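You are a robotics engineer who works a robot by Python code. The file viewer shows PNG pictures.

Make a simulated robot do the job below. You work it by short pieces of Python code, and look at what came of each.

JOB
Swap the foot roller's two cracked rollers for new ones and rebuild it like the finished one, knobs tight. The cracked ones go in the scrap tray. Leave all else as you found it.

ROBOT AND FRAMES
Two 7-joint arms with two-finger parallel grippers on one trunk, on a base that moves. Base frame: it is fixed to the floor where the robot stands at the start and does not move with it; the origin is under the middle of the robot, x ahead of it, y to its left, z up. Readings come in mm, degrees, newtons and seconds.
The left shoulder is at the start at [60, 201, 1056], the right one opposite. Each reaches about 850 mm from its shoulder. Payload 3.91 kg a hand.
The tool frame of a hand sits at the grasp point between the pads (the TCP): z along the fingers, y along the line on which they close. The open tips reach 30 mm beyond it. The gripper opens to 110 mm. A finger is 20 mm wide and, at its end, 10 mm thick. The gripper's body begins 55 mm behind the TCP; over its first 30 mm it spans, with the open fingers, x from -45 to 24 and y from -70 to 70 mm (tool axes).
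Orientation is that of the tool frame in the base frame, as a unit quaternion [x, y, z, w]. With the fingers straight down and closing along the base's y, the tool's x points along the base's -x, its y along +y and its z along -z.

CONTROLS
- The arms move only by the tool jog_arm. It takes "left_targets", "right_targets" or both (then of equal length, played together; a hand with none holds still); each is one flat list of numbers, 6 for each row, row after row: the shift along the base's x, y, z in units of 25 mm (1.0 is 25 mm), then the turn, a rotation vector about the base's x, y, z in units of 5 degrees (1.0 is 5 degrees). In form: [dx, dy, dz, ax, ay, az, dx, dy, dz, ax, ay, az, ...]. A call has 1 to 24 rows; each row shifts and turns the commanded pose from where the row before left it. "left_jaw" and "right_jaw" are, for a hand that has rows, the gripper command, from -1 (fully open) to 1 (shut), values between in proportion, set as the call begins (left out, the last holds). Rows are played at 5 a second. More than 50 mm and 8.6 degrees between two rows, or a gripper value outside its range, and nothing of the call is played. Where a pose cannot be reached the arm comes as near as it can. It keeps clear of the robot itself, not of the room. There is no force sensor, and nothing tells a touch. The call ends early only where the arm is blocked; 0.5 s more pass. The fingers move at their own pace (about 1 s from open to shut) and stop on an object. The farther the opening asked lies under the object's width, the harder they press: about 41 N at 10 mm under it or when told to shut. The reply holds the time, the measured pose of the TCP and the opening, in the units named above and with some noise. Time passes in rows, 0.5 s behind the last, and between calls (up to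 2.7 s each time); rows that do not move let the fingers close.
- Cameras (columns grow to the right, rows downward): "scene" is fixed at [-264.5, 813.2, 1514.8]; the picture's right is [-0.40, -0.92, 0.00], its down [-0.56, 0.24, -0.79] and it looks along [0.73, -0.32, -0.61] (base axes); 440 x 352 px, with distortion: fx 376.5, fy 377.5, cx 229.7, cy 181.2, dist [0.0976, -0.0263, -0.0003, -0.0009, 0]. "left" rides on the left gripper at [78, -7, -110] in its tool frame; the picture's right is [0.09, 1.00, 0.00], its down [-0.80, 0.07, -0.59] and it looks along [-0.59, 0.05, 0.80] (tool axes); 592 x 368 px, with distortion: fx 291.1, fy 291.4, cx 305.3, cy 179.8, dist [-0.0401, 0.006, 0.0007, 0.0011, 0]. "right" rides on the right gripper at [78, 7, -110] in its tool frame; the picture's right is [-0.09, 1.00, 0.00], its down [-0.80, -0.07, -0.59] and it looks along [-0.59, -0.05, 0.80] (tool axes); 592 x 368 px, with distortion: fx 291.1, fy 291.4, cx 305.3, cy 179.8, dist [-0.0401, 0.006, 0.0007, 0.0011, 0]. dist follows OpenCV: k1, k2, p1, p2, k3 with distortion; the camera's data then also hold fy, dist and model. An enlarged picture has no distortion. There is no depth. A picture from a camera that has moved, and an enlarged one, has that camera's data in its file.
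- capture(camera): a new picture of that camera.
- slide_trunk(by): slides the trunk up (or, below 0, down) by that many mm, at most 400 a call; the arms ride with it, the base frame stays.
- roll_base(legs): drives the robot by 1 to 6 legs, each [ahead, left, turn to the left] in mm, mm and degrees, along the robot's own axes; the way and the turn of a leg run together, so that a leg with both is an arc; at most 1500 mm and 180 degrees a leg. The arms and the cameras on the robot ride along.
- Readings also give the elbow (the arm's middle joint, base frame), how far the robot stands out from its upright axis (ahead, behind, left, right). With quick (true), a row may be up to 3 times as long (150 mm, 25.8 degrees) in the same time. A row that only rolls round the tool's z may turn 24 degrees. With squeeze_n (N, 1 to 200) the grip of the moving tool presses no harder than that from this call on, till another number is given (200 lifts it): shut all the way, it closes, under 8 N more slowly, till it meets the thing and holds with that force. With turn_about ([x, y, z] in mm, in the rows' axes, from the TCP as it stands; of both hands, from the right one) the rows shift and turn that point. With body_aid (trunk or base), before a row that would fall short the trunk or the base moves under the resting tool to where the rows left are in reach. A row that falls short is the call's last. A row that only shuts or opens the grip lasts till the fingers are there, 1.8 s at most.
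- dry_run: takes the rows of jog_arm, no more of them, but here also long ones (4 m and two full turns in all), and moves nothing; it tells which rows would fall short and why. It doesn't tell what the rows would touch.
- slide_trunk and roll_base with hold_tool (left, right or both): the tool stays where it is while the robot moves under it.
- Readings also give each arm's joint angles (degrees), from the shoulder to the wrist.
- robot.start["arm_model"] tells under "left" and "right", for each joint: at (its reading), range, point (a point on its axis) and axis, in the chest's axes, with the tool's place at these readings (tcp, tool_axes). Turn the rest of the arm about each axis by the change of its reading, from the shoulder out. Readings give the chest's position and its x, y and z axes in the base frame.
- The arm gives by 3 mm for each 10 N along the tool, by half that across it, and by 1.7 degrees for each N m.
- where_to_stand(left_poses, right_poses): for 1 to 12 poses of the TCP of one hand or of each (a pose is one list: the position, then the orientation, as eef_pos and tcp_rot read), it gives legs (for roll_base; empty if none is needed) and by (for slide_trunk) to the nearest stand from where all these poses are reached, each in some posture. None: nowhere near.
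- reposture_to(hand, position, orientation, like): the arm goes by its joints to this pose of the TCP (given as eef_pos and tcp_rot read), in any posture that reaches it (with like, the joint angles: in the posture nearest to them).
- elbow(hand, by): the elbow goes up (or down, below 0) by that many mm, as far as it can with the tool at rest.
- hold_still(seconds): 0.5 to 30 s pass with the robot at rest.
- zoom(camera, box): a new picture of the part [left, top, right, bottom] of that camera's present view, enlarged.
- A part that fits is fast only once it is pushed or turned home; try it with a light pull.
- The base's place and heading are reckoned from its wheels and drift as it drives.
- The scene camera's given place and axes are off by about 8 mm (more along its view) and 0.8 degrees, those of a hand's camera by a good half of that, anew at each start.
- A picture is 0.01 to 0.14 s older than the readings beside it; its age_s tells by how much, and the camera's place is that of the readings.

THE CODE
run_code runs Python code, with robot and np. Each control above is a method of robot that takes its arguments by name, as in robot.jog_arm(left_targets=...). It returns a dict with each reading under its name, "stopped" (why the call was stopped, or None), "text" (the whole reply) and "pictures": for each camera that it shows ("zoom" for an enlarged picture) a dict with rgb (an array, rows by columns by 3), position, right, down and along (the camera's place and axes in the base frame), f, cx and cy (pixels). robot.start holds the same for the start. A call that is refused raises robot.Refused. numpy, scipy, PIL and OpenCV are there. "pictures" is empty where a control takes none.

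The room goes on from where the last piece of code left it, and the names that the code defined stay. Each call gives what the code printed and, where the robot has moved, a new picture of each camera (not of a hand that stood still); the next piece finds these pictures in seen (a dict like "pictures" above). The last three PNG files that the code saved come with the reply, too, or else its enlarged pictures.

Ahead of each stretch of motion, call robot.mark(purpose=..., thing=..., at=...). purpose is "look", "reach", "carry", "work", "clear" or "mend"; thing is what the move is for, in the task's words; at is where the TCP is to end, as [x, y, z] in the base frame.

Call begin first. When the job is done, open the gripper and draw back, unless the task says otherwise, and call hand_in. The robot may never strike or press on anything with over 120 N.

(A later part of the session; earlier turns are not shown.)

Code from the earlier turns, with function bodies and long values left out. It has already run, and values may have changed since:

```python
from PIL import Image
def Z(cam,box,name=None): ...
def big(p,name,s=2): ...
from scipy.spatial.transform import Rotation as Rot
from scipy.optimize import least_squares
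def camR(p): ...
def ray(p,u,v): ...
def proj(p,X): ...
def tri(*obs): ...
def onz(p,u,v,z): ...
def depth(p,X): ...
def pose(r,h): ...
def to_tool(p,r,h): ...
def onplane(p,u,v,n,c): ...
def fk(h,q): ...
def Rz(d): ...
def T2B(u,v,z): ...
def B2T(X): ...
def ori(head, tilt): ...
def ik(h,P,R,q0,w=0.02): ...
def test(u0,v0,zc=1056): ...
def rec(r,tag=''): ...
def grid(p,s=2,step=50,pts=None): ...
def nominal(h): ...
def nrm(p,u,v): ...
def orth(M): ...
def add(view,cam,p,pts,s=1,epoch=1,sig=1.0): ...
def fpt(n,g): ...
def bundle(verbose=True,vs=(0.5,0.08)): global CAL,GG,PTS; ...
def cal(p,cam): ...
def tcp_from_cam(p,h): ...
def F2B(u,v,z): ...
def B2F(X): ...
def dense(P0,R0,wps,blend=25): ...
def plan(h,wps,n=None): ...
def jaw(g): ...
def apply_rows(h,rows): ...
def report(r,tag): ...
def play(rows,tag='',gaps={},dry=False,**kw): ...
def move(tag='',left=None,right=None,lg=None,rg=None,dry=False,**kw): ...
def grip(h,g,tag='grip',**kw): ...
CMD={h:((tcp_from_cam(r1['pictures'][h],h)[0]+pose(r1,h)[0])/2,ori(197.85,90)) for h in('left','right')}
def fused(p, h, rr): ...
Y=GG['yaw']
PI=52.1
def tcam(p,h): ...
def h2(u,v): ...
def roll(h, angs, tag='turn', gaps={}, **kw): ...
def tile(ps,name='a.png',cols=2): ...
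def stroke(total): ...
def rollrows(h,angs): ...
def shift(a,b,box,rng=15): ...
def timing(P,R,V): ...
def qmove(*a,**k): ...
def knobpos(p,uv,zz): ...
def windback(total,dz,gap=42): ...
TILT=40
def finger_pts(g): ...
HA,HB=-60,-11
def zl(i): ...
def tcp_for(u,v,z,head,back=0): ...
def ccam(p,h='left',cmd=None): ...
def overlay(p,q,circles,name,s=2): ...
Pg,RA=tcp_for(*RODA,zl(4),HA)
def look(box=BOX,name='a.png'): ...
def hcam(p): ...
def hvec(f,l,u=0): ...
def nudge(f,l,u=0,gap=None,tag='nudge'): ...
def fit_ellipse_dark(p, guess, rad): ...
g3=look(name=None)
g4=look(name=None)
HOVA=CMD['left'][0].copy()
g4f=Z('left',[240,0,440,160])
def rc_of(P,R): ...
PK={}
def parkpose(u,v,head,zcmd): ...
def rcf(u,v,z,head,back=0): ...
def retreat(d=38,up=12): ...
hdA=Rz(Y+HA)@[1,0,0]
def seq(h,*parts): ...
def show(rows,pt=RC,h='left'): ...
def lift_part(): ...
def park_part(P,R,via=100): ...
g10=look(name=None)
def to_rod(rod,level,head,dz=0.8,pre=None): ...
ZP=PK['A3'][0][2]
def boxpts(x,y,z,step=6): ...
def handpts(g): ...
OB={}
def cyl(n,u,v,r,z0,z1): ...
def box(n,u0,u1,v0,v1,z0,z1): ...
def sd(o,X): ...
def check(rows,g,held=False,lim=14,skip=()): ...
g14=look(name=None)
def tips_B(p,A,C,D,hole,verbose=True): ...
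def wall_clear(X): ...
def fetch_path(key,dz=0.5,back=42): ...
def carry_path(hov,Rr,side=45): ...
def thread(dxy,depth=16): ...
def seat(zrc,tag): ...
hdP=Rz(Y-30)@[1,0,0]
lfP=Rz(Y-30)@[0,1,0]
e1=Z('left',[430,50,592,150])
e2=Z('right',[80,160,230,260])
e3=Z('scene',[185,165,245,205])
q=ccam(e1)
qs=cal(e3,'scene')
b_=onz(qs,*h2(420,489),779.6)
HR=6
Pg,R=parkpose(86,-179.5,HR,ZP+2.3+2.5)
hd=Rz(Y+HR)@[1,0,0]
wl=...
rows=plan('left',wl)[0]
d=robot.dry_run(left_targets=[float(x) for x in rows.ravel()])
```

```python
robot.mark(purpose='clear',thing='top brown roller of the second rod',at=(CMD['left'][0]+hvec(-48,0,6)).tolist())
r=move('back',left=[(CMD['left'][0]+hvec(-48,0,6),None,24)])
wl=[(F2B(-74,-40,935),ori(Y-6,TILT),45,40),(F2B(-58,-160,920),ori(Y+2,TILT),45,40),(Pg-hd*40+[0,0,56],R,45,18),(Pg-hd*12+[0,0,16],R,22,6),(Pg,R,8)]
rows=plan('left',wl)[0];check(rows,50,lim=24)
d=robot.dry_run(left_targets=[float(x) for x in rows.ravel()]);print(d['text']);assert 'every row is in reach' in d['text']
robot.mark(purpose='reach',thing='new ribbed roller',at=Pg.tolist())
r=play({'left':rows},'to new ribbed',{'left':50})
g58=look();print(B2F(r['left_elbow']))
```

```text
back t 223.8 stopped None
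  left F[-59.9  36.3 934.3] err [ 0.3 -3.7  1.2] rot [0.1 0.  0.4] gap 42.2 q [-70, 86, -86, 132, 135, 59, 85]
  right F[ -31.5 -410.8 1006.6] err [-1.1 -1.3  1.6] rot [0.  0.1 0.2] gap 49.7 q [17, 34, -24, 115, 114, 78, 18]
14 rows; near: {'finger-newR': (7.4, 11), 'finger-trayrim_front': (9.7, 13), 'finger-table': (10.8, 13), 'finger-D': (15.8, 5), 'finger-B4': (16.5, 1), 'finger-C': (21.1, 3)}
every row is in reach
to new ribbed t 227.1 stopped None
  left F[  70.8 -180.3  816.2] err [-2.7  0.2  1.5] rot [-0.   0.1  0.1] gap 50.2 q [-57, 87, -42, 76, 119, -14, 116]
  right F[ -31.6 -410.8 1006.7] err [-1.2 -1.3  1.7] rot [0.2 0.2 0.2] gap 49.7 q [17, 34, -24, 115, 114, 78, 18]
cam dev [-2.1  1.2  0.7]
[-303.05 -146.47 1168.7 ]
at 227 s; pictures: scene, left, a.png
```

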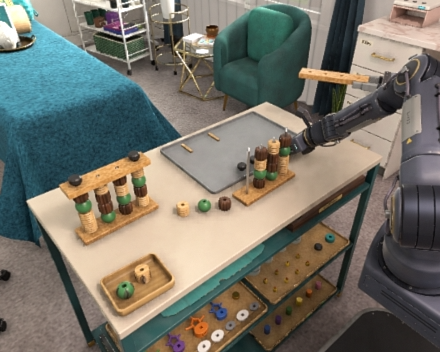

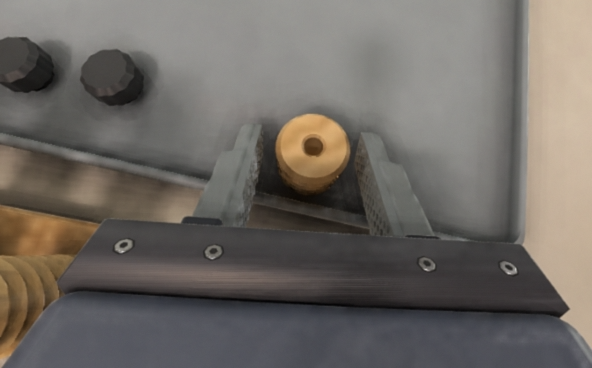

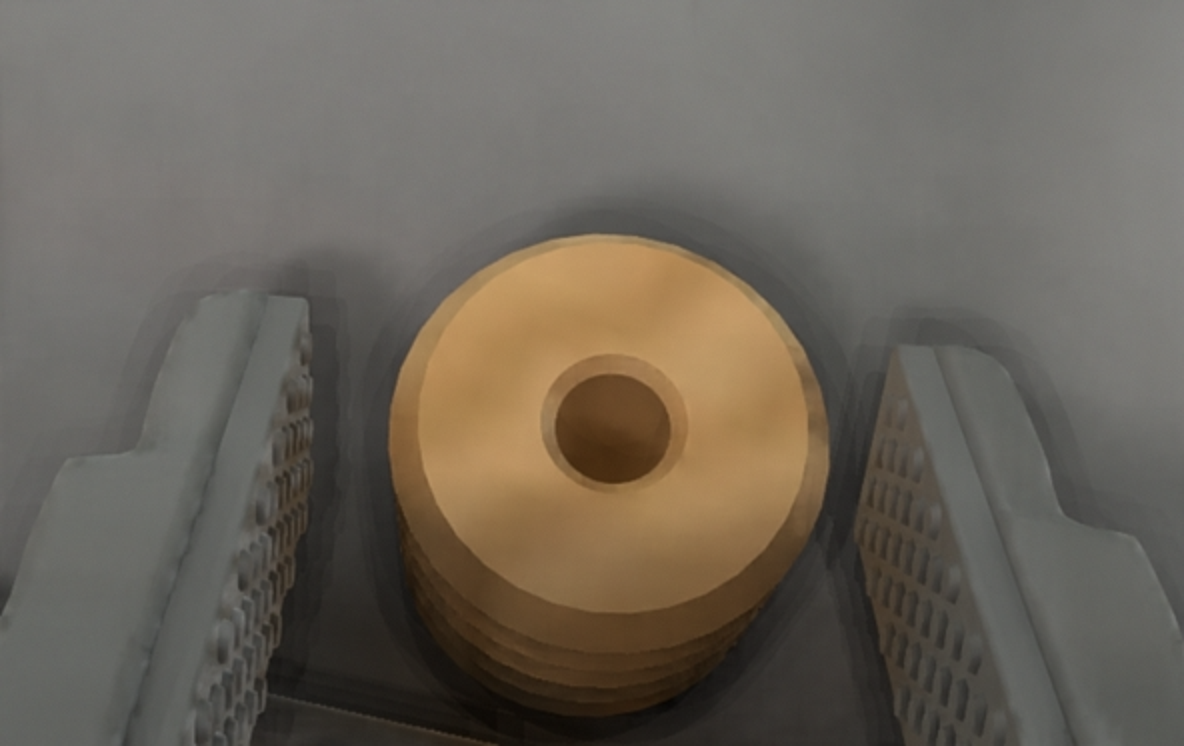

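```python
print(onz(hcam(g58),*h2(614,424),17.25))
r=grip('left',0,squeeze_n=35);g59=look(name=None)
del OB['newR']
HOVA_=tcp_for(0.8,78.8,984.5,HA)[0];C0=CMD['left'][0].copy()
wl=[(C0*[1,1,0]+[0,0,1012],None,45,45),(HOVA_+[0,0,24],RA,45,14),(HOVA_,RA,8)]
rows=plan('left',wl)[0];check(rows,34,True,lim=20);show(rows)
d=robot.dry_run(left_targets=[float(x) for x in rows.ravel()]);print(d['text']);assert 'every row is in reach' in d['text']
robot.mark(purpose='carry',thing='new ribbed roller',at=tcp_for(0.8,78.8,zl(1),HA)[0].tolist())
r=play({'left':rows},'hover A')
ABOX=[250,0,460,195]
g60=look(ABOX);print(B2F(r['left_elbow']))
```

```text
[ 0.29 -0.51 17.25]
grip t 228.0 stopped None
  left F[  71.  -180.7  815.6] err [-2.4 -0.1  0.9] rot [0.1 0.4 0.1] gap 33.6 q [-56, 87, -42, 76, 119, -15, 115]
  right F[ -31.5 -410.7 1006.7] err [-1.1 -1.2  1.7] rot [0.1 0.2 0.1] gap 49.7 q [17, 34, -24, 115, 114, 78, 18]
cam dev [-2.   0.   0.8]
18 rows; near: {'held-trayrim_front': (1.6, 0), 'held-table': (8.6, 0), 'held-rodA': (9.8, 17), 'finger-trayrim_front': (12.5, 0), 'finger-table': (13.8, 0), 'finger-rodA': (18.2, 17)}
[[86, -179, 814], [86, -179, 842], [86, -179, 883], [86, -179, 926], [86, -178, 969], [80, -161, 995], [73, -135, 1001], [63, -106, 1002], [54, -76, 1003], [44, -47, 1004], [34, -17, 1005], [24, 13, 1006], [13, 43, 1007], [5, 66, 1008], [2, 76, 1006], [1, 79, 999], [1, 79, 992], [1, 79, 985]]
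every row is in reach
hover A t 232.0 stopped None
  left F[  -8.2   90.2 1000.2] err [-2.8 -1.4  2.6] rot [-0.2 -0.1  0.2] gap 33.5 q [-22, 34, -48, 102, 70, 59, 58]
  right F[ -31.5 -409.9 1006.6] err [-1.4 -0.5  1.6] rot [0.  0.1 0.2] gap 49.7 q [17, 34, -24, 115, 114, 78, 18]
cam dev [-3.   0.4  2.6]
[-300.76  142.22 1343.6 ]
at 232 s; pictures: scene, right, left, a.png
```

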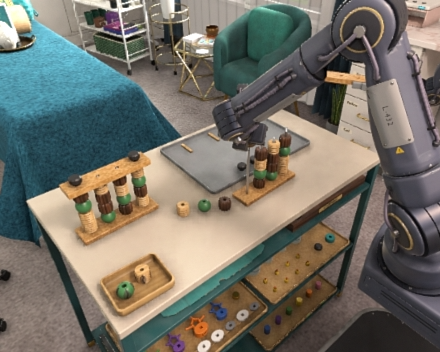

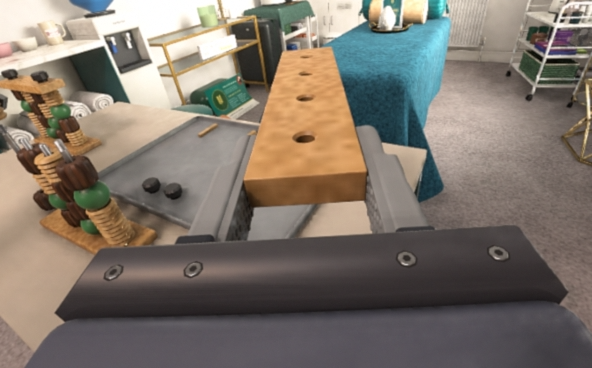

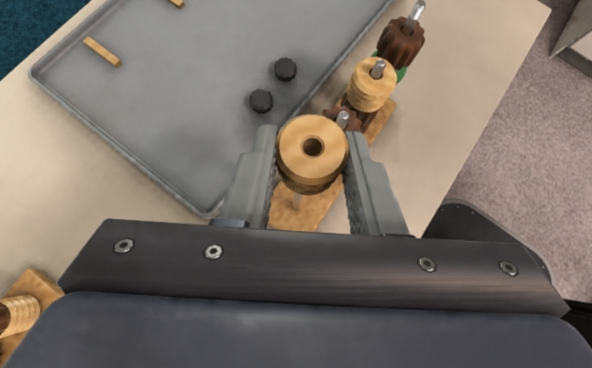

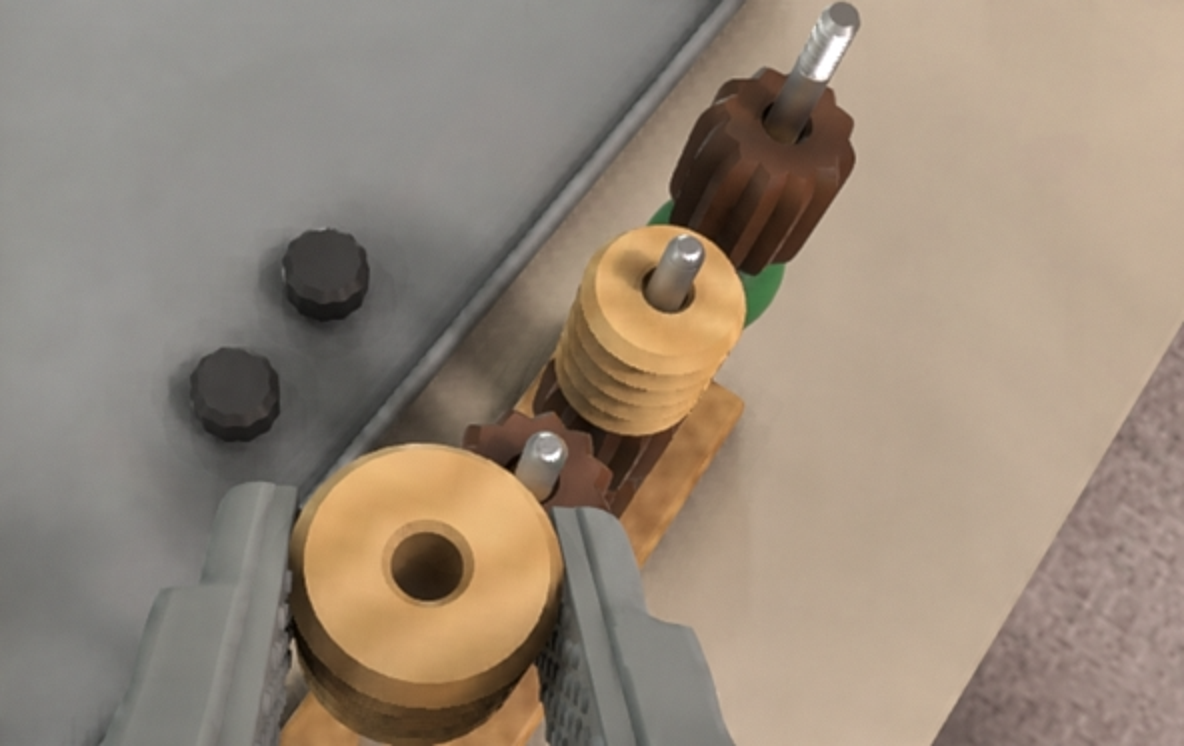

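```python
def tips_A(p,B,C,D,hole,zprior=None):
    q=hcam(p)
    def f(x):
        d=np.array([-np.sin(np.radians(x[3])),np.cos(np.radians(x[3])),0]);A_=np.array(x[:3]);res=[]
        for uv,k,dz in((B,-1,-14.3),(C,-2,-14.3),(D,-3,0)):
            res+=list(proj(q,A_+d*PI*k+[0,0,dz])-uv)
        if zprior is not None: res.append((x[2]-zprior)*0.7)
        return res
    s=least_squares(f,[0,0,-25,60]);H=onz(q,*hole,17)
    print('rod',s.x,'res',s.fun,'hole',H,'-> move',s.x[:2]-H[:2]);return s.x,H
big(g4f,'b.png')
print(rc_of(HOVA,RA),rc_of(*CMD['left']))
tips_A(g4f,(312,265),(393,147),(485,8),(232,334))
tips_A(g60,h2(548,445),h2(688,246),h2(843,16),h2(428,562))
g61=look([245,150,345,235],'a.png')
```

```text
[  0.12  78.68 986.65] [  0.8  78.8 984.5]
rod [  6.01  -1.76 -32.19  59.69] res [-0.1  -0.2   0.22  0.4  -0.11 -0.19] hole [ 1.72 -0.03 17.  ] -> move [ 4.29 -1.73]
rod [  2.92   1.59 -28.66  59.16] res [ 0.17 -0.5  -0.3   1.    0.12 -0.47] hole [ 0.3   0.03 17.  ] -> move [2.61 1.56]
cam dev [-3.   0.4  2.6]
at 232 s; pictures: b.png, a.png
```

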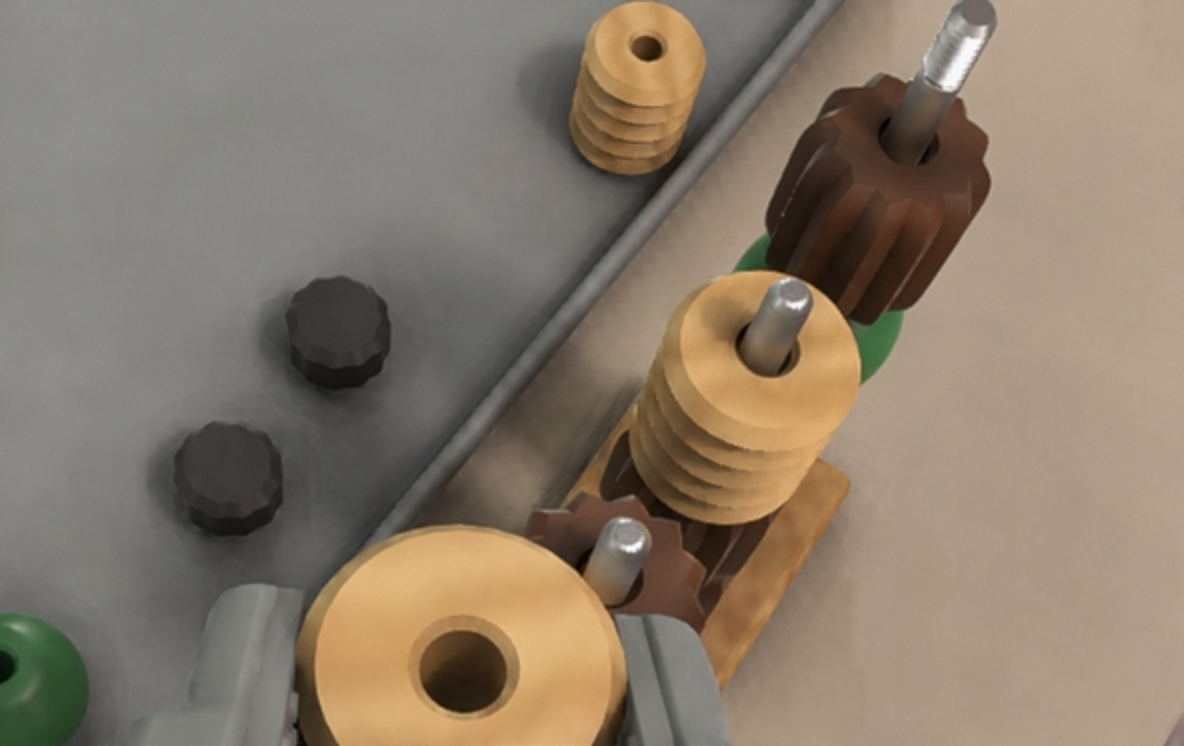

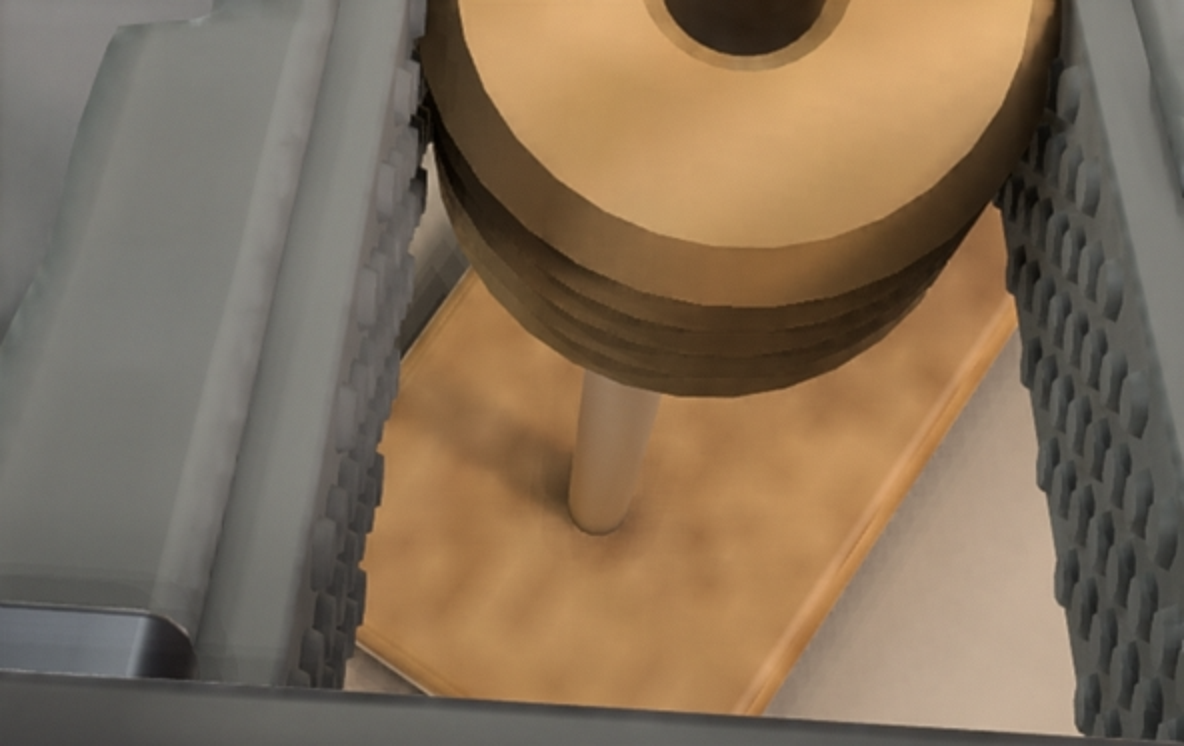

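```python
sv=Z('scene',[222,120,282,200]);big(sv,'a.png');rv=Z('right',[0,85,80,165]);big(rv,'b.png')
def pnp_frame(obs,prior=0.4,verbose=True):
    # pose of the frame in the level hand frame, with free tilt; obs: (picture, pixel, model point, sigma px)
    def T(x,X): return Rot.from_euler('zxy',x[3:6],degrees=True).as_matrix()@(np.array(X,float)-[0,1.5*PI,959.3])+x[:3]
    def f(x):
        res=[]
        for p,uv,X,s in obs: res+=list((proj(hcam(p),T(x,X))-uv)/s)
        return res+[x[4]/prior,x[5]/prior]
    s=least_squares(f,[0,0,-25,60,0,0]);sd_=np.sqrt(np.diag(np.linalg.inv(s.jac.T@s.jac)))
    if verbose: print('A tip',s.x,'sd',sd_,'res',s.fun)
    return s.x
tB,tC,tD,fA=(0,.5*PI,945),(0,-.5*PI,945),(0,-1.5*PI,959.3),(0,1.5*PI,792.2)
o=[(g60,h2(548,445),tB,.7),(g60,h2(688,246),tC,.7),(g60,h2(843,16),tD,.7),(g61,h2(596,507),fA,1.2),(g60,h2(745,402),(-31.6,-109.5,792),2.0)]
pnp_frame(o);pnp_frame(o,2.0)
o4=[(g4f,h2(628,533),tB,.7),(g4f,h2(792,293),tC,.7),(g4f,h2(975,12),tD,.7),(g4f,h2(851,483),(-31.6,-109.5,792),2.0),(g4,(277,341),(0,1.5*PI,895.7),3)]
pnp_frame(o4);pnp_frame(o4,2.0)
```

```text
A tip [  1.73   1.89 -25.84  59.26   0.31   0.55] sd [0.42 0.38 0.43 0.19 0.16 0.15] res [ 0.02 -0.19 -0.39  1.42  0.24 -0.99  0.2  -0.4  -0.24  0.61  0.76  1.38]
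A tip [  1.86   1.83 -25.8   59.26   0.34   0.63] sd [0.43 0.4  0.43 0.2  0.17 0.16] res [ 0.21 -0.52 -0.33  1.33  0.13 -0.79  0.06 -0.15 -0.33  0.75  0.17  0.31]
A tip [  3.43  -1.93 -27.55  60.03   0.29   0.51] sd [0.5  0.33 0.98 0.16 0.26 0.25] res [ 0.08  0.12 -0.5   0.93  0.27 -0.65  0.22 -0.19  0.37 -1.33  0.72  1.29]
A tip [  3.14  -1.87 -26.5   60.06   0.41   0.8 ] sd [0.53 0.34 1.14 0.16 0.33 0.32] res [ 0.22 -0.08 -0.41  0.8   0.16 -0.59 -0.17  0.58  0.15 -0.9   0.21  0.4 ]
at 232 s; pictures: a.png, b.png
```

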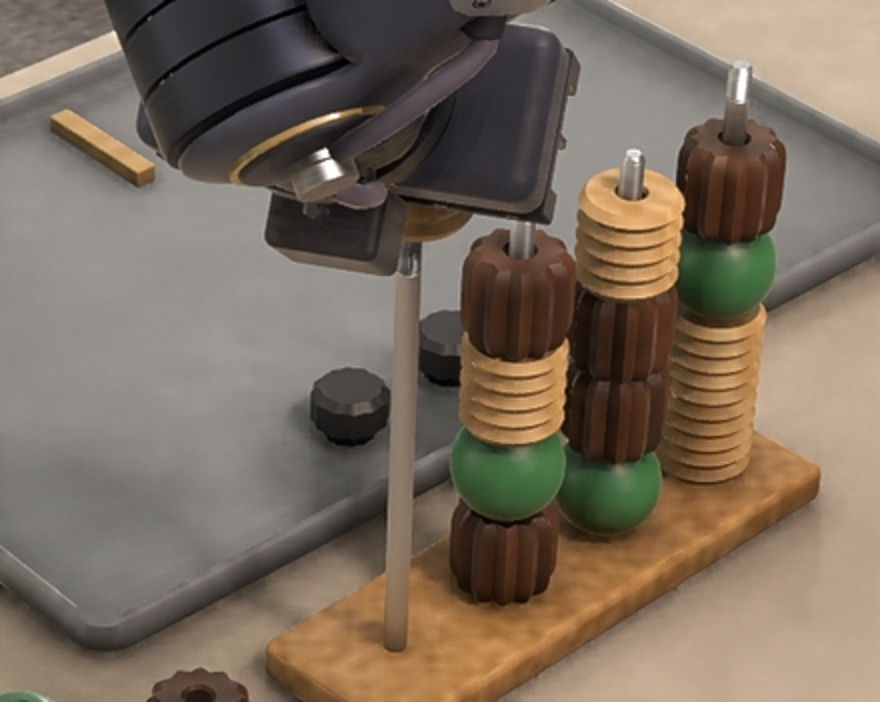

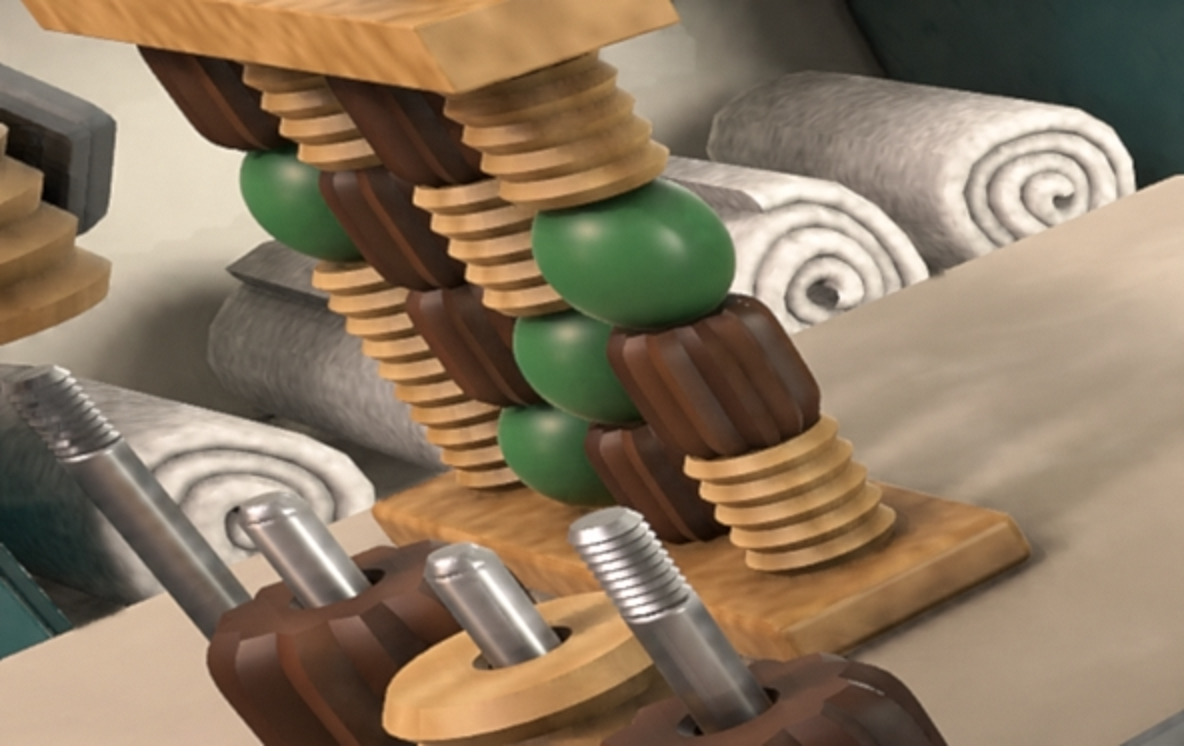

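```python
def side_offset(q,rodpts,edgepts,X0):
    # horizontal distance of silhouette rays from the rod's axis
    o,d=ray(q,*rodpts[0]);t=((X0-o)[:2]@d[:2])/(d[:2]@d[:2]);A=o+t*d
    out=[]
    for uv in rodpts+edgepts:
        o,d=ray(q,*uv);n=np.array([d[1],-d[0]])/np.linalg.norm(d[:2]);out.append(float((o-A)[:2]@n))
    nF=(Rz(-Y-HA)@[n[0],n[1],0])[:2]
    print('rod z',A[2].round(1),'offsets',np.round(out,2),'direction in hand frame',nF)
XA=F2B(1,79,959)
side_offset(cal(rv,'right'),[h2(38,378),h2(90,450),h2(230,620)],[h2(110,262),h2(76,220),h2(42,177)],XA)
side_offset(cal(sv,'scene'),[h2(410,250),h2(397,640)],[h2(472,215)],XA)
print(onz(hcam(g3),318,127,46.25),onz(hcam(g3),304,203,17.25))
```

```text
rod z 958.8 offsets [-0.   -0.64 -0.56 15.5  15.36 15.3 ] direction in hand frame [0.7  0.71]
rod z 954.3 offsets [ 0.    0.1  18.66] direction in hand frame [ 0.21 -0.98]
[ 0.72  0.6  46.25] [ 1.7  -0.   17.25]
at 232 s; pictures: none, as the robot has not moved
```

```python
r=thread((1.4,1.5),17)
g62=look(ABOX,None);sv2=Z('scene',[222,120,282,200]);rv2=Z('right',[0,85,80,165]);tile([g62,sv2,rv2,g60])
print(rc_of(*CMD['left']))
```

```text
thread t 233.4 stopped None
  left F[ -3.4  91.4 980.4] err [-0.8  1.1 -0.2] rot [-0.3 -0.1  0.3] gap 33.5 q [-20, 36, -46, 102, 72, 58, 55]
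  right F[ -31.5 -410.  1006.6] err [-1.4 -0.6  1.6] rot [0.1 0.2 0.3] gap 49.7 q [17, 34, -24, 115, 114, 78, 18]
cam dev [-1.3  0.8  0.8]
[  2.8   78.34 967.5 ]
at 233 s; pictures: scene, left, a.png
```

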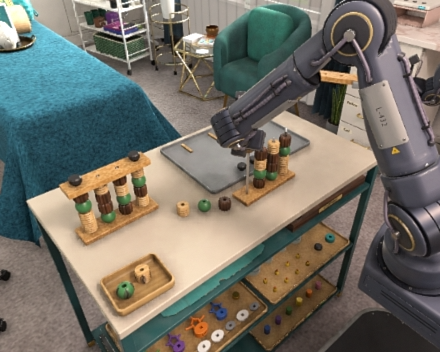

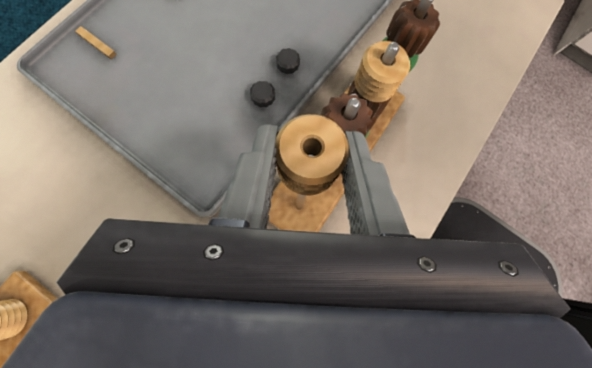

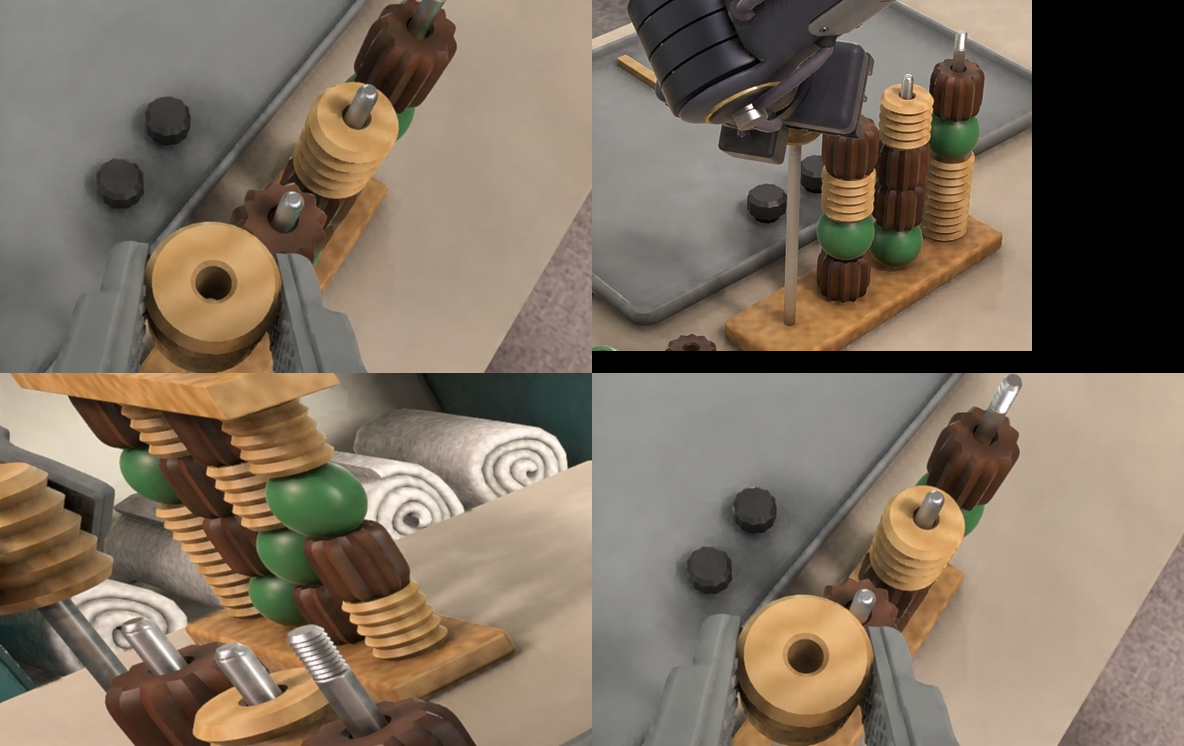

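```python
P=tcp_for(2.2,78.5,810.7,HA)[0]
r=move('seat A1',left=[(P+[0,0,10],None,22,0),(P,None,5)]);g63=look(name=None)
robot.mark(purpose='clear',thing='new ribbed roller',at=P.tolist())
r=grip('left',45,'release');g64=look(name=None);tile([g63,g64])
cyl('A1',1.5,78.6,17.5,792,826.7);cyl('rodA',1.5,78.6,4,792,959.5)
# A2 stood 2 mm nearer than it was set down
PK['A2']=(PK['A2'][0]*[1,1,0]+[0,0,ZP-1]-hdP*2.0-lfP*0.5,PK['A2'][1])
P,R=PK['A2'];P=P+[0,0,.5]
wl=[(CMD['left'][0]+hvec(-38,0,36),None,30,12),(P-hdP*38+[0,0,48],R,40,14),(P-hdP*12+[0,0,12],R,22,5),(P,R,8)]
rows=plan('left',wl)[0];check(rows,45);show(rows)
```

```text
seat A1 t 235.6 stopped None
  left F[ -4.3  90.3 826.6] err [-0.6 -0.2  2.8] rot [-0.1 -0.3  0.4] gap 33.5 q [-5, 56, -36, 100, 91, 57, 31]
  right F[ -32.  -410.  1006.9] err [-1.9 -0.7  1.9] rot [0.2 0.2 0.4] gap 49.7 q [17, 34, -24, 115, 114, 78, 18]
cam dev [-1.4 -0.5  2.9]
release t 236.5 stopped None
  left F[ -4.7  89.5 823.3] err [-0.7 -1.1 -0.5] rot [0.  0.3 0.2] gap 44.3 q [-5, 57, -36, 100, 91, 56, 31]
  right F[ -31.4 -410.1 1006.7] err [-1.3 -0.6  1.7] rot [0.1 0.2 0.1] gap 49.7 q [17, 34, -24, 115, 114, 78, 18]
cam dev [-0.7 -1.5 -0.6]
11 rows; near: {'finger-pA2': (4.0, 8), 'finger-A1': (4.4, 0), 'finger-table': (5.5, 10), 'finger-pA3': (5.6, 10), 'finger-base': (9.0, 0)}
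[[-2, 86, 819], [-12, 104, 838], [-17, 120, 846], [-18, 138, 846], [-19, 156, 845], [-20, 172, 844], [-15, 176, 835], [-4, 170, 818], [3, 166, 807], [7, 163, 802], [12, 161, 796]]
at 237 s; pictures: scene, left, a.png
```

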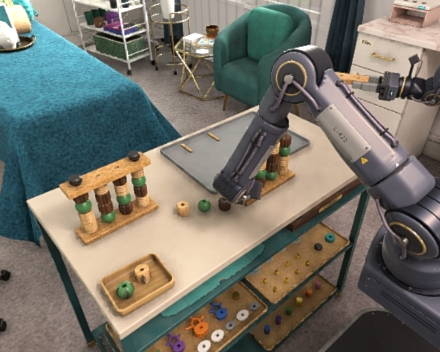

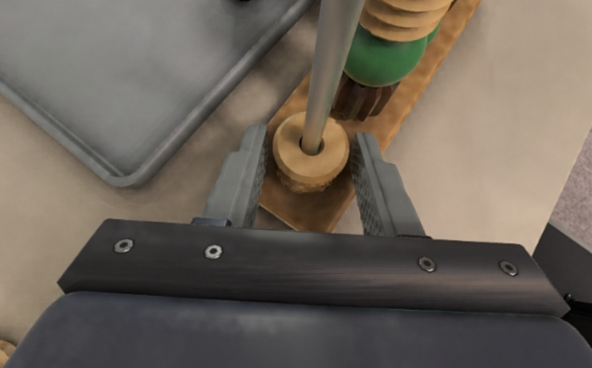

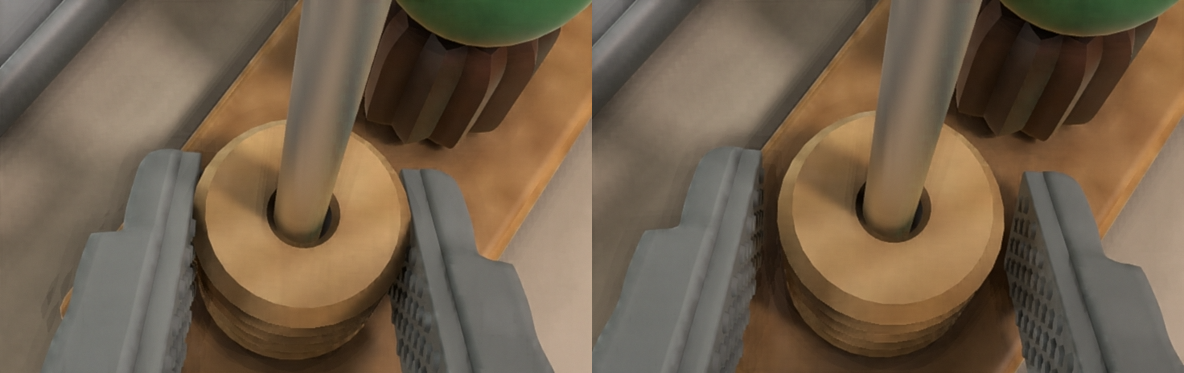

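```python
robot.mark(purpose='reach',thing='brown roller of the left rod',at=P.tolist())
r=play({'left':rows},'to pA2')
g65=look(name=None)
s_=shift(g14,g65,(235,160,375,290),40);X=onz(hcam(g65),306+s_[0],227+s_[1],17.5);print(s_,X)
Image.fromarray(g65['rgb']).save('a.png')
```

```text
to pA2 t 239.1 stopped None
  left F[  0.9 166.7 811.1] err [ 0.1 -0.5  1.7] rot [-0.1  0.2  0.4] gap 44.3 q [-1, 55, -36, 109, 119, 50, 24]
  right F[ -31.4 -410.  1006.6] err [-1.3 -0.5  1.6] rot [0.  0.2 0.4] gap 49.7 q [17, 34, -24, 115, 114, 78, 18]
cam dev [-1.7 -1.   1.3]
[  0.08 -13.19   0.96] [-0.14 -0.4  17.5 ]
at 239 s; pictures: scene, left, a.png
```

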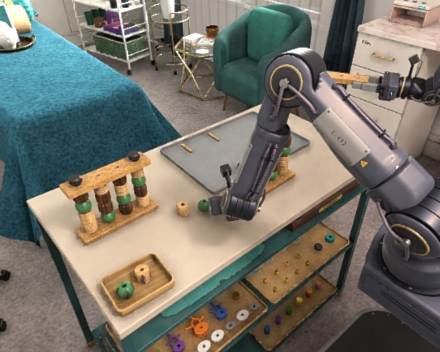

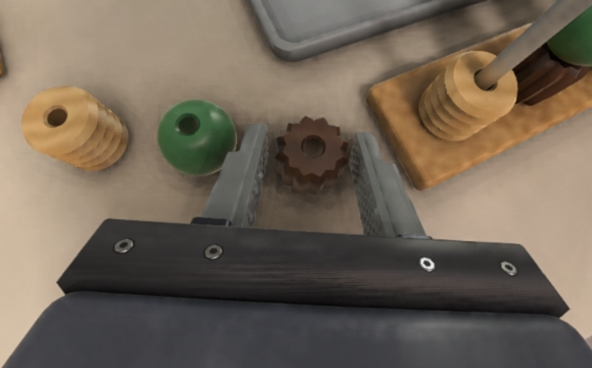

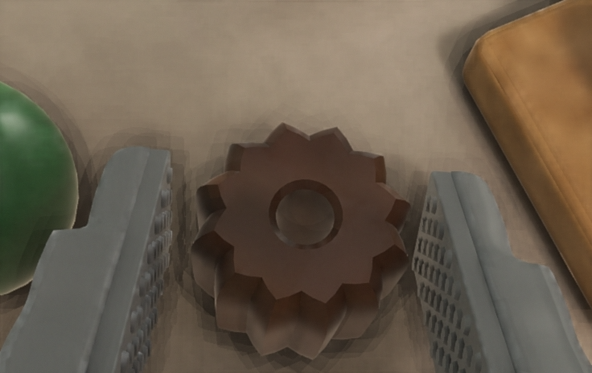

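```python
r=grip('left',0,squeeze_n=35);g66=look(name=None)
del OB['pA2']
def carryA(hov):
    C0=CMD['left'][0].copy()
    return [(C0+[0,0,120],None,45,45),(hov-hdA*40+[0,0,26],RA,45,22),(hov+[0,0,18],RA,25,8),(hov,RA,8)]
HOVA_=tcp_for(2.2,78.2,984.5,HA)[0]
rows=plan('left',carryA(HOVA_))[0];check(rows,35.5,True);show(rows)
d=robot.dry_run(left_targets=[float(x) for x in rows.ravel()]);print(d['text']);assert 'every row is in reach' in d['text']
robot.mark(purpose='carry',thing='brown roller of the left rod',at=tcp_for(2,78.5,zl(2),HA)[0].tolist())
r=play({'left':rows},'hover A')
def hoverpics():
    global ga,gb,gc
    ga=look([250,0,460,215],'a.png');gb=Z('scene',[235,125,270,160]);gc=Z('right',[0,95,60,155]);tile([gb,gc],'b.png')
    im=Image.open('b.png');im.resize((im.width*3//2,im.height*3//2),Image.BICUBIC).save('b.png')
hoverpics()
```

```text
grip t 240.1 stopped None
  left F[  0.6 167.1 811. ] err [-0.4 -0.2  1.6] rot [-0.2  0.2  0.4] gap 35.3 q [-1, 55, -36, 109, 119, 49, 24]
  right F[ -31.5 -409.9 1006.6] err [-1.4 -0.5  1.6] rot [0.1 0.1 0.3] gap 49.7 q [17, 34, -24, 115, 114, 78, 18]
cam dev [-1.8 -0.1  1.7]
12 rows; near: {'held-table': (3.4, 0), 'finger-table': (8.6, 0), 'held-rodA': (10.1, 11), 'finger-pA3': (10.5, 0)}
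[[12, 161, 809], [12, 161, 838], [12, 160, 880], [9, 155, 920], [3, 145, 945], [-5, 133, 970], [-12, 121, 994], [-14, 109, 1006], [-4, 88, 1005], [2, 79, 999], [2, 78, 992], [2, 78, 985]]
every row is in reach
hover A t 242.9 stopped None
  left F[  -4.3   87.9 1000.8] err [ 0.1 -2.2  3.2] rot [-0.2  0.4 -0.1] gap 35.3 q [-18, 32, -42, 101, 67, 56, 60]
  right F[ -31.4 -410.1 1006.6] err [-1.3 -0.6  1.6] rot [0.1 0.1 0.3] gap 49.7 q [17, 34, -24, 115, 114, 78, 18]
cam dev [-0.5 -1.4  3.4]
at 243 s; pictures: scene, left, a.png, b.png
```

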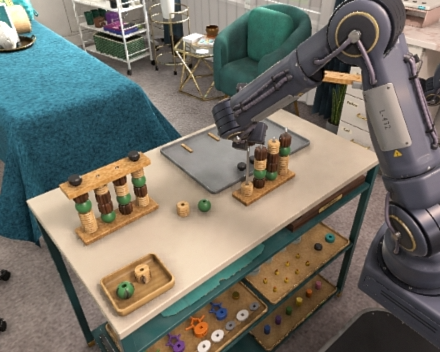

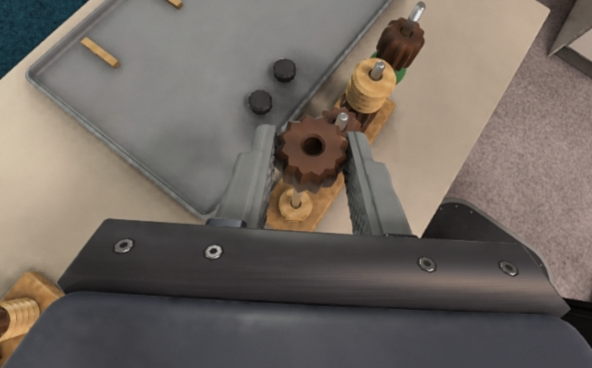

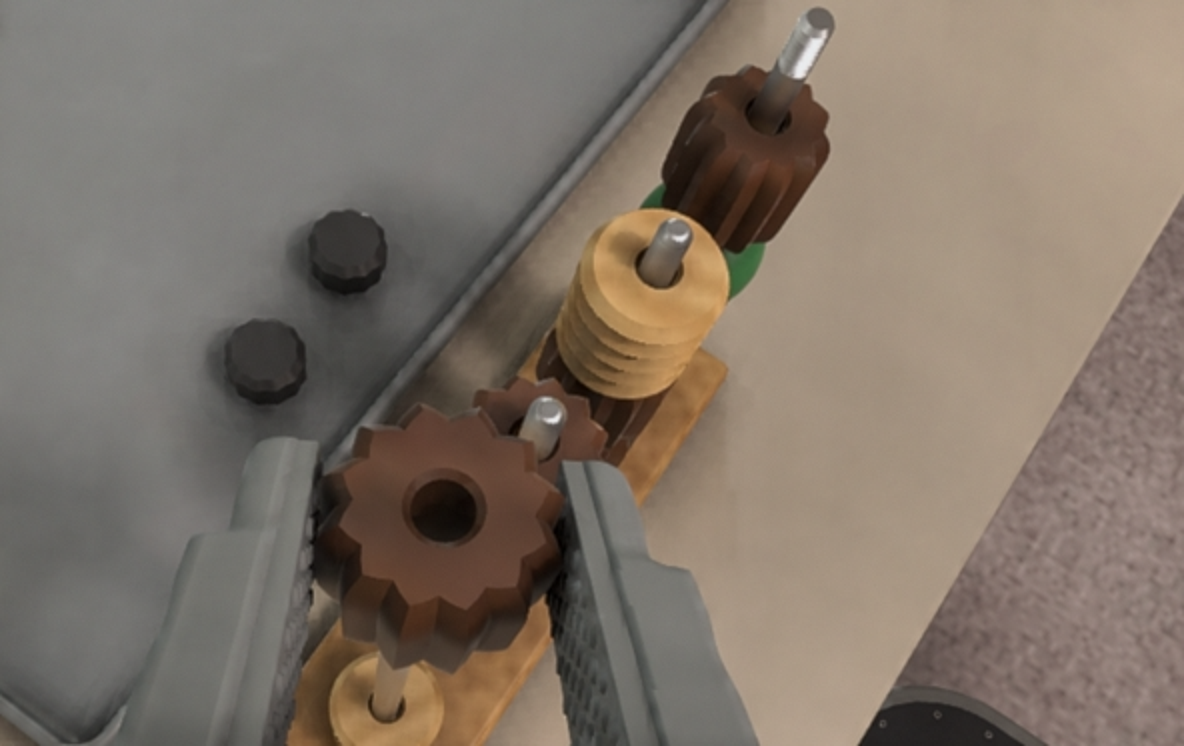

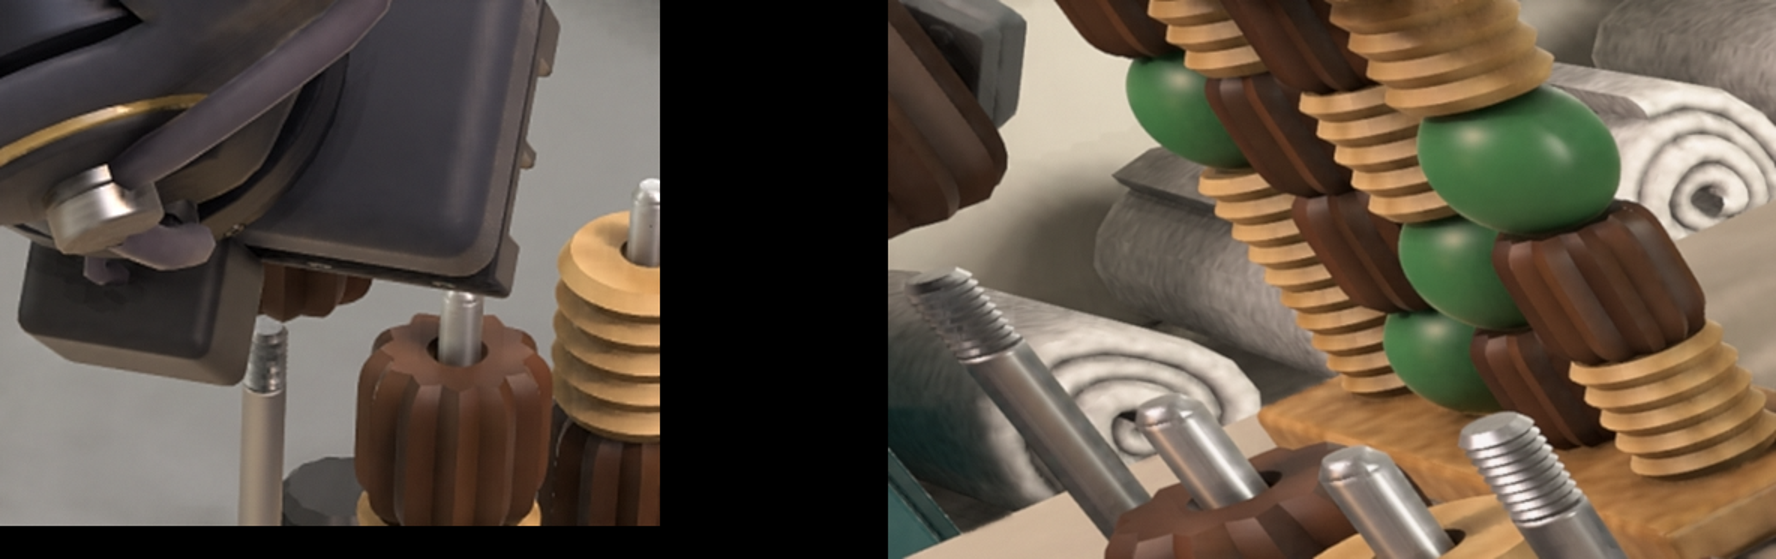

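```python
def offA(B,C,D,low,zlow,corner,hole):
    o=[(ga,h2(*B),tB,.7),(ga,h2(*C),tC,.7),(ga,h2(*D),tD,.7),(ga,h2(*low),(0,1.5*PI,zlow),1.0),(ga,h2(*corner),(-31.6,-109.5,792),2.0)]
    x=pnp_frame(o,1.0);H=onz(hcam(ga),*h2(*hole),17)
    Hb=H[:2]+np.radians([-x[5],x[4]])*43
    m=x[:2]-Hb-[0.55,0.1];print('hole',H,'move',m);return m
m=offA((548,408),(678,229),(820,20),(387,706),826.7,(729,368),(444,507))
```

```text
A tip [  1.34   2.79 -26.67  58.81   0.22   0.44] sd [0.51 0.43 0.78 0.22 0.27 0.25] res [ 0.61 -0.13 -0.68  0.77  0.07 -0.56 -0.28 -0.37  0.49  0.6   0.22  0.44]
hole [ 0.8  -0.06 17.  ] move [0.32 2.58]
at 243 s; pictures: none, as the robot has not moved
```

```python
r=thread(m,17)
hoverpics();print(rc_of(*CMD['left']))
```

```text
thread t 244.3 stopped None
  left F[ -2.   90.3 981.2] err [-0.5 -0.9  0.6] rot [-0.2  0.5  0.1] gap 35.3 q [-16, 34, -41, 101, 69, 56, 57]
  right F[ -31.4 -410.1 1006.5] err [-1.3 -0.6  1.5] rot [0.1 0.2 0.3] gap 49.7 q [17, 34, -24, 115, 114, 78, 18]
cam dev [-0.8 -0.8  0.4]
[  4.59  79.21 967.5 ]
at 244 s; pictures: scene, left, a.png, b.png
```

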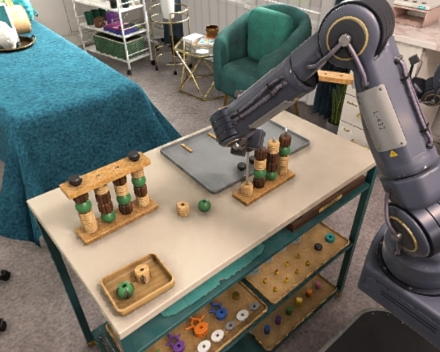

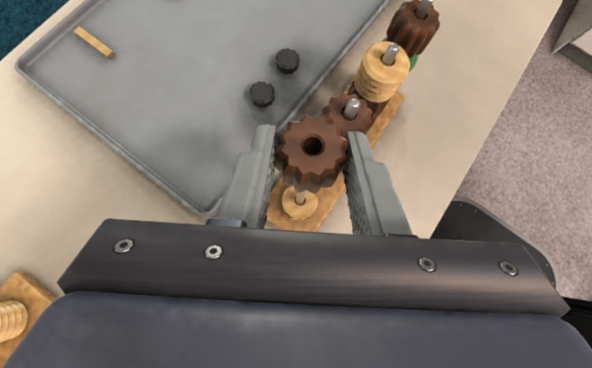

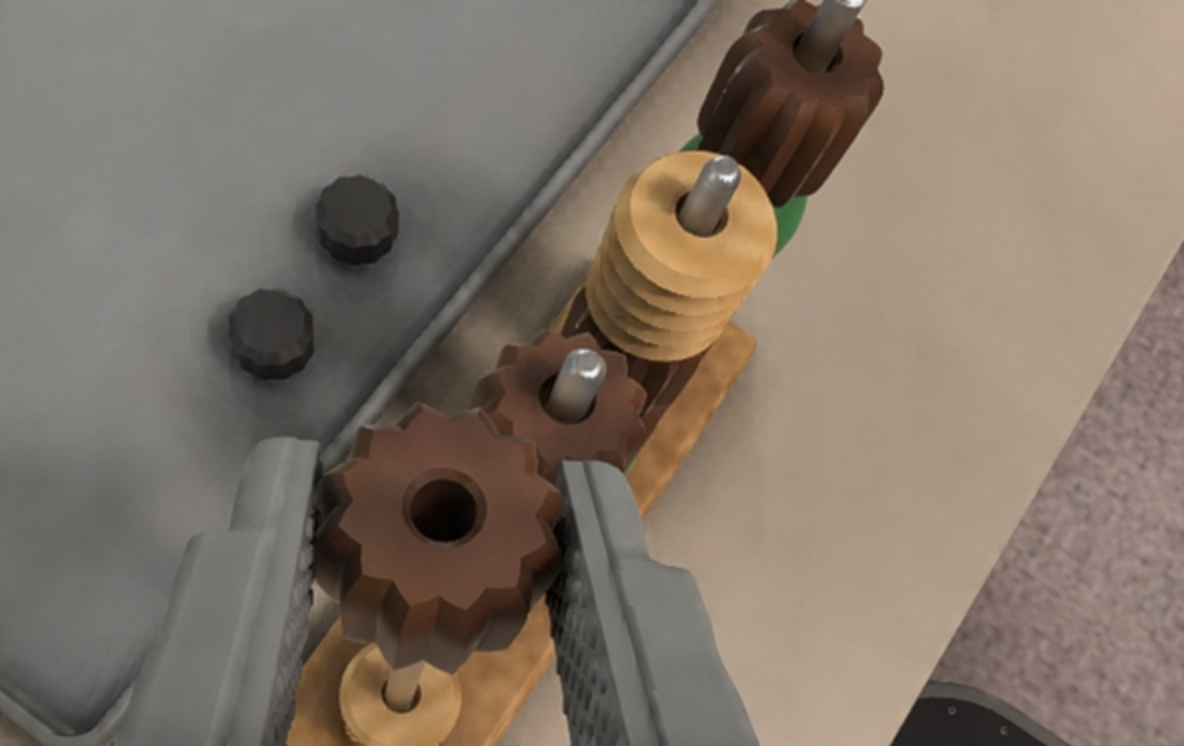

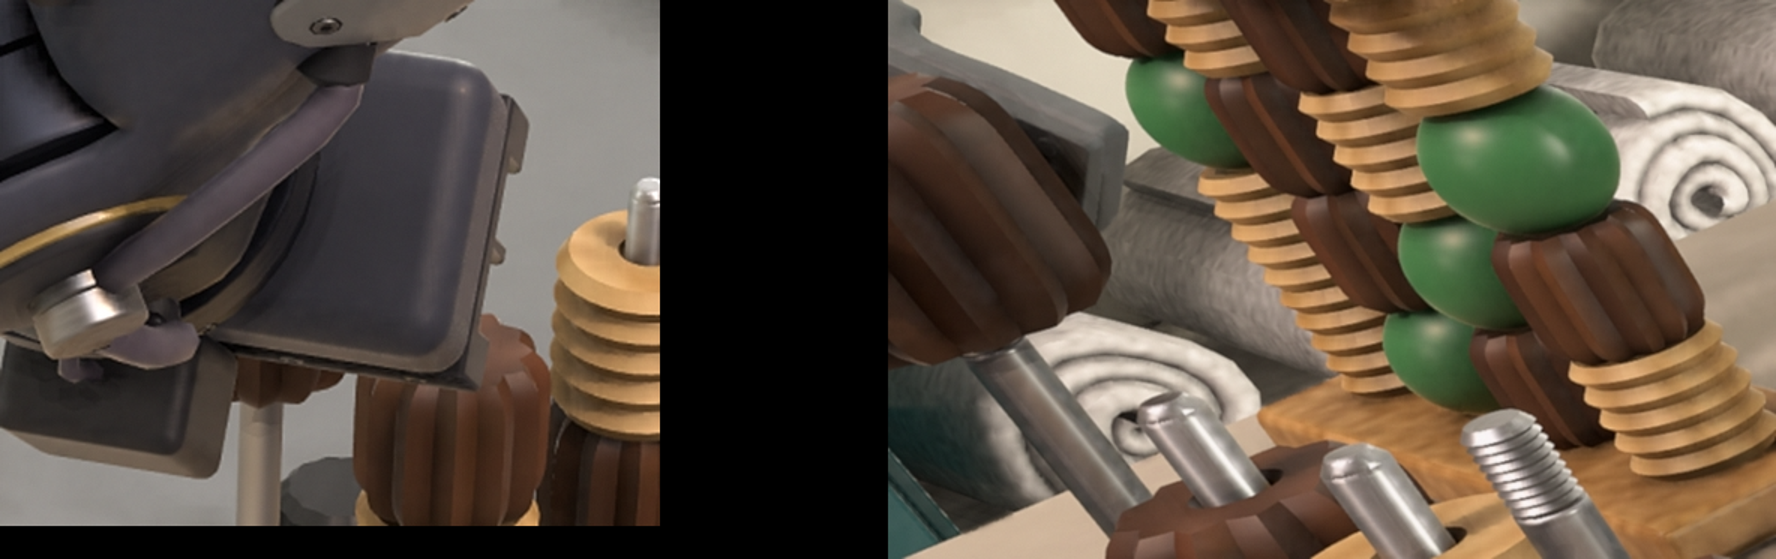

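```python
C0=CMD['left'][0].copy();P=tcp_for(3.0,78.6,845.2,HA)[0]
r=move('seat A2',left=[(P*[1,1,0]+[0,0,C0[2]-40],None,22,5),(P+[0,0,10],None,22,0),(P,None,5)]);g67=look(name=None)
robot.mark(purpose='clear',thing='brown roller of the left rod',at=P.tolist())
r=grip('left',47,'release');g68=look(name=None)
cyl('A2',2,78.6,18,826.7,861)
P,R=PK['A3'];P=P*[1,1,0]+[0,0,ZP-0.5]-hdP*0.5
wl=[(CMD['left'][0]+hvec(-40,0,14),None,30,12),(P-hdP*38+[0,0,48],R,45,14),(P-hdP*12+[0,0,12],R,22,5),(P,R,8)]
rows=plan('left',wl)[0];check(rows,47)
robot.mark(purpose='reach',thing='green roller of the left rod',at=P.tolist())
r=play({'left':rows},'to pA3')
g69=look(name=None)
s_=shift(g10,g69,(235,160,375,290),40);X=onz(hcam(g69),306+s_[0],219+s_[1],17.5);print(s_,X)
tile([g67,g68,g69])
```

```text
seat A2 t 246.3 stopped None
  left F[ -2.3  89.  861.2] err [ 0.9 -1.2  2.9] rot [-0.2  0.3  0.1] gap 35.3 q [-4, 49, -33, 102, 84, 53, 36]
  right F[ -31.4 -409.9 1006.6] err [-1.3 -0.4  1.6] rot [0.1 0.2 0.3] gap 49.7 q [17, 34, -24, 115, 114, 78, 18]
cam dev [-1.2 -1.3  2.1]
release t 247.0 stopped None
  left F[ -6.6  89.2 861.1] err [-3.2 -2.4  2.8] rot [-0.2  0.4  0.1] gap 47.4 q [-4, 50, -33, 102, 84, 53, 36]
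  right F[ -31.5 -410.  1006.5] err [-1.4 -0.6  1.5] rot [0.  0.1 0.2] gap 49.7 q [17, 34, -24, 115, 114, 78, 18]
cam dev [-2.5 -2.8  2. ]
11 rows; near: {'finger-A2': (4.4, 1), 'finger-pA3': (4.5, 8), 'finger-table': (5.5, 10), 'finger-pA4': (5.6, 10), 'finger-A1': (9.0, 0), 'finger-B2': (13.0, 0)}
to pA3 t 249.6 stopped None
  left F[ 32.2 215.6 811.6] err [-0.9 -1.6  2.2] rot [-0.1 -0.1  0. ] gap 47.4 q [7, 55, -34, 98, 108, 48, 32]
  right F[ -31.4 -409.9 1006.7] err [-1.3 -0.4  1.7] rot [0.1 0.3 0.2] gap 49.7 q [17, 34, -24, 115, 114, 78, 18]
cam dev [-1.3 -0.5  2.5]
[  4.17 -24.08   0.95] [ 3.02 -0.88 17.5 ]
at 250 s; pictures: scene, right, left, a.png
```

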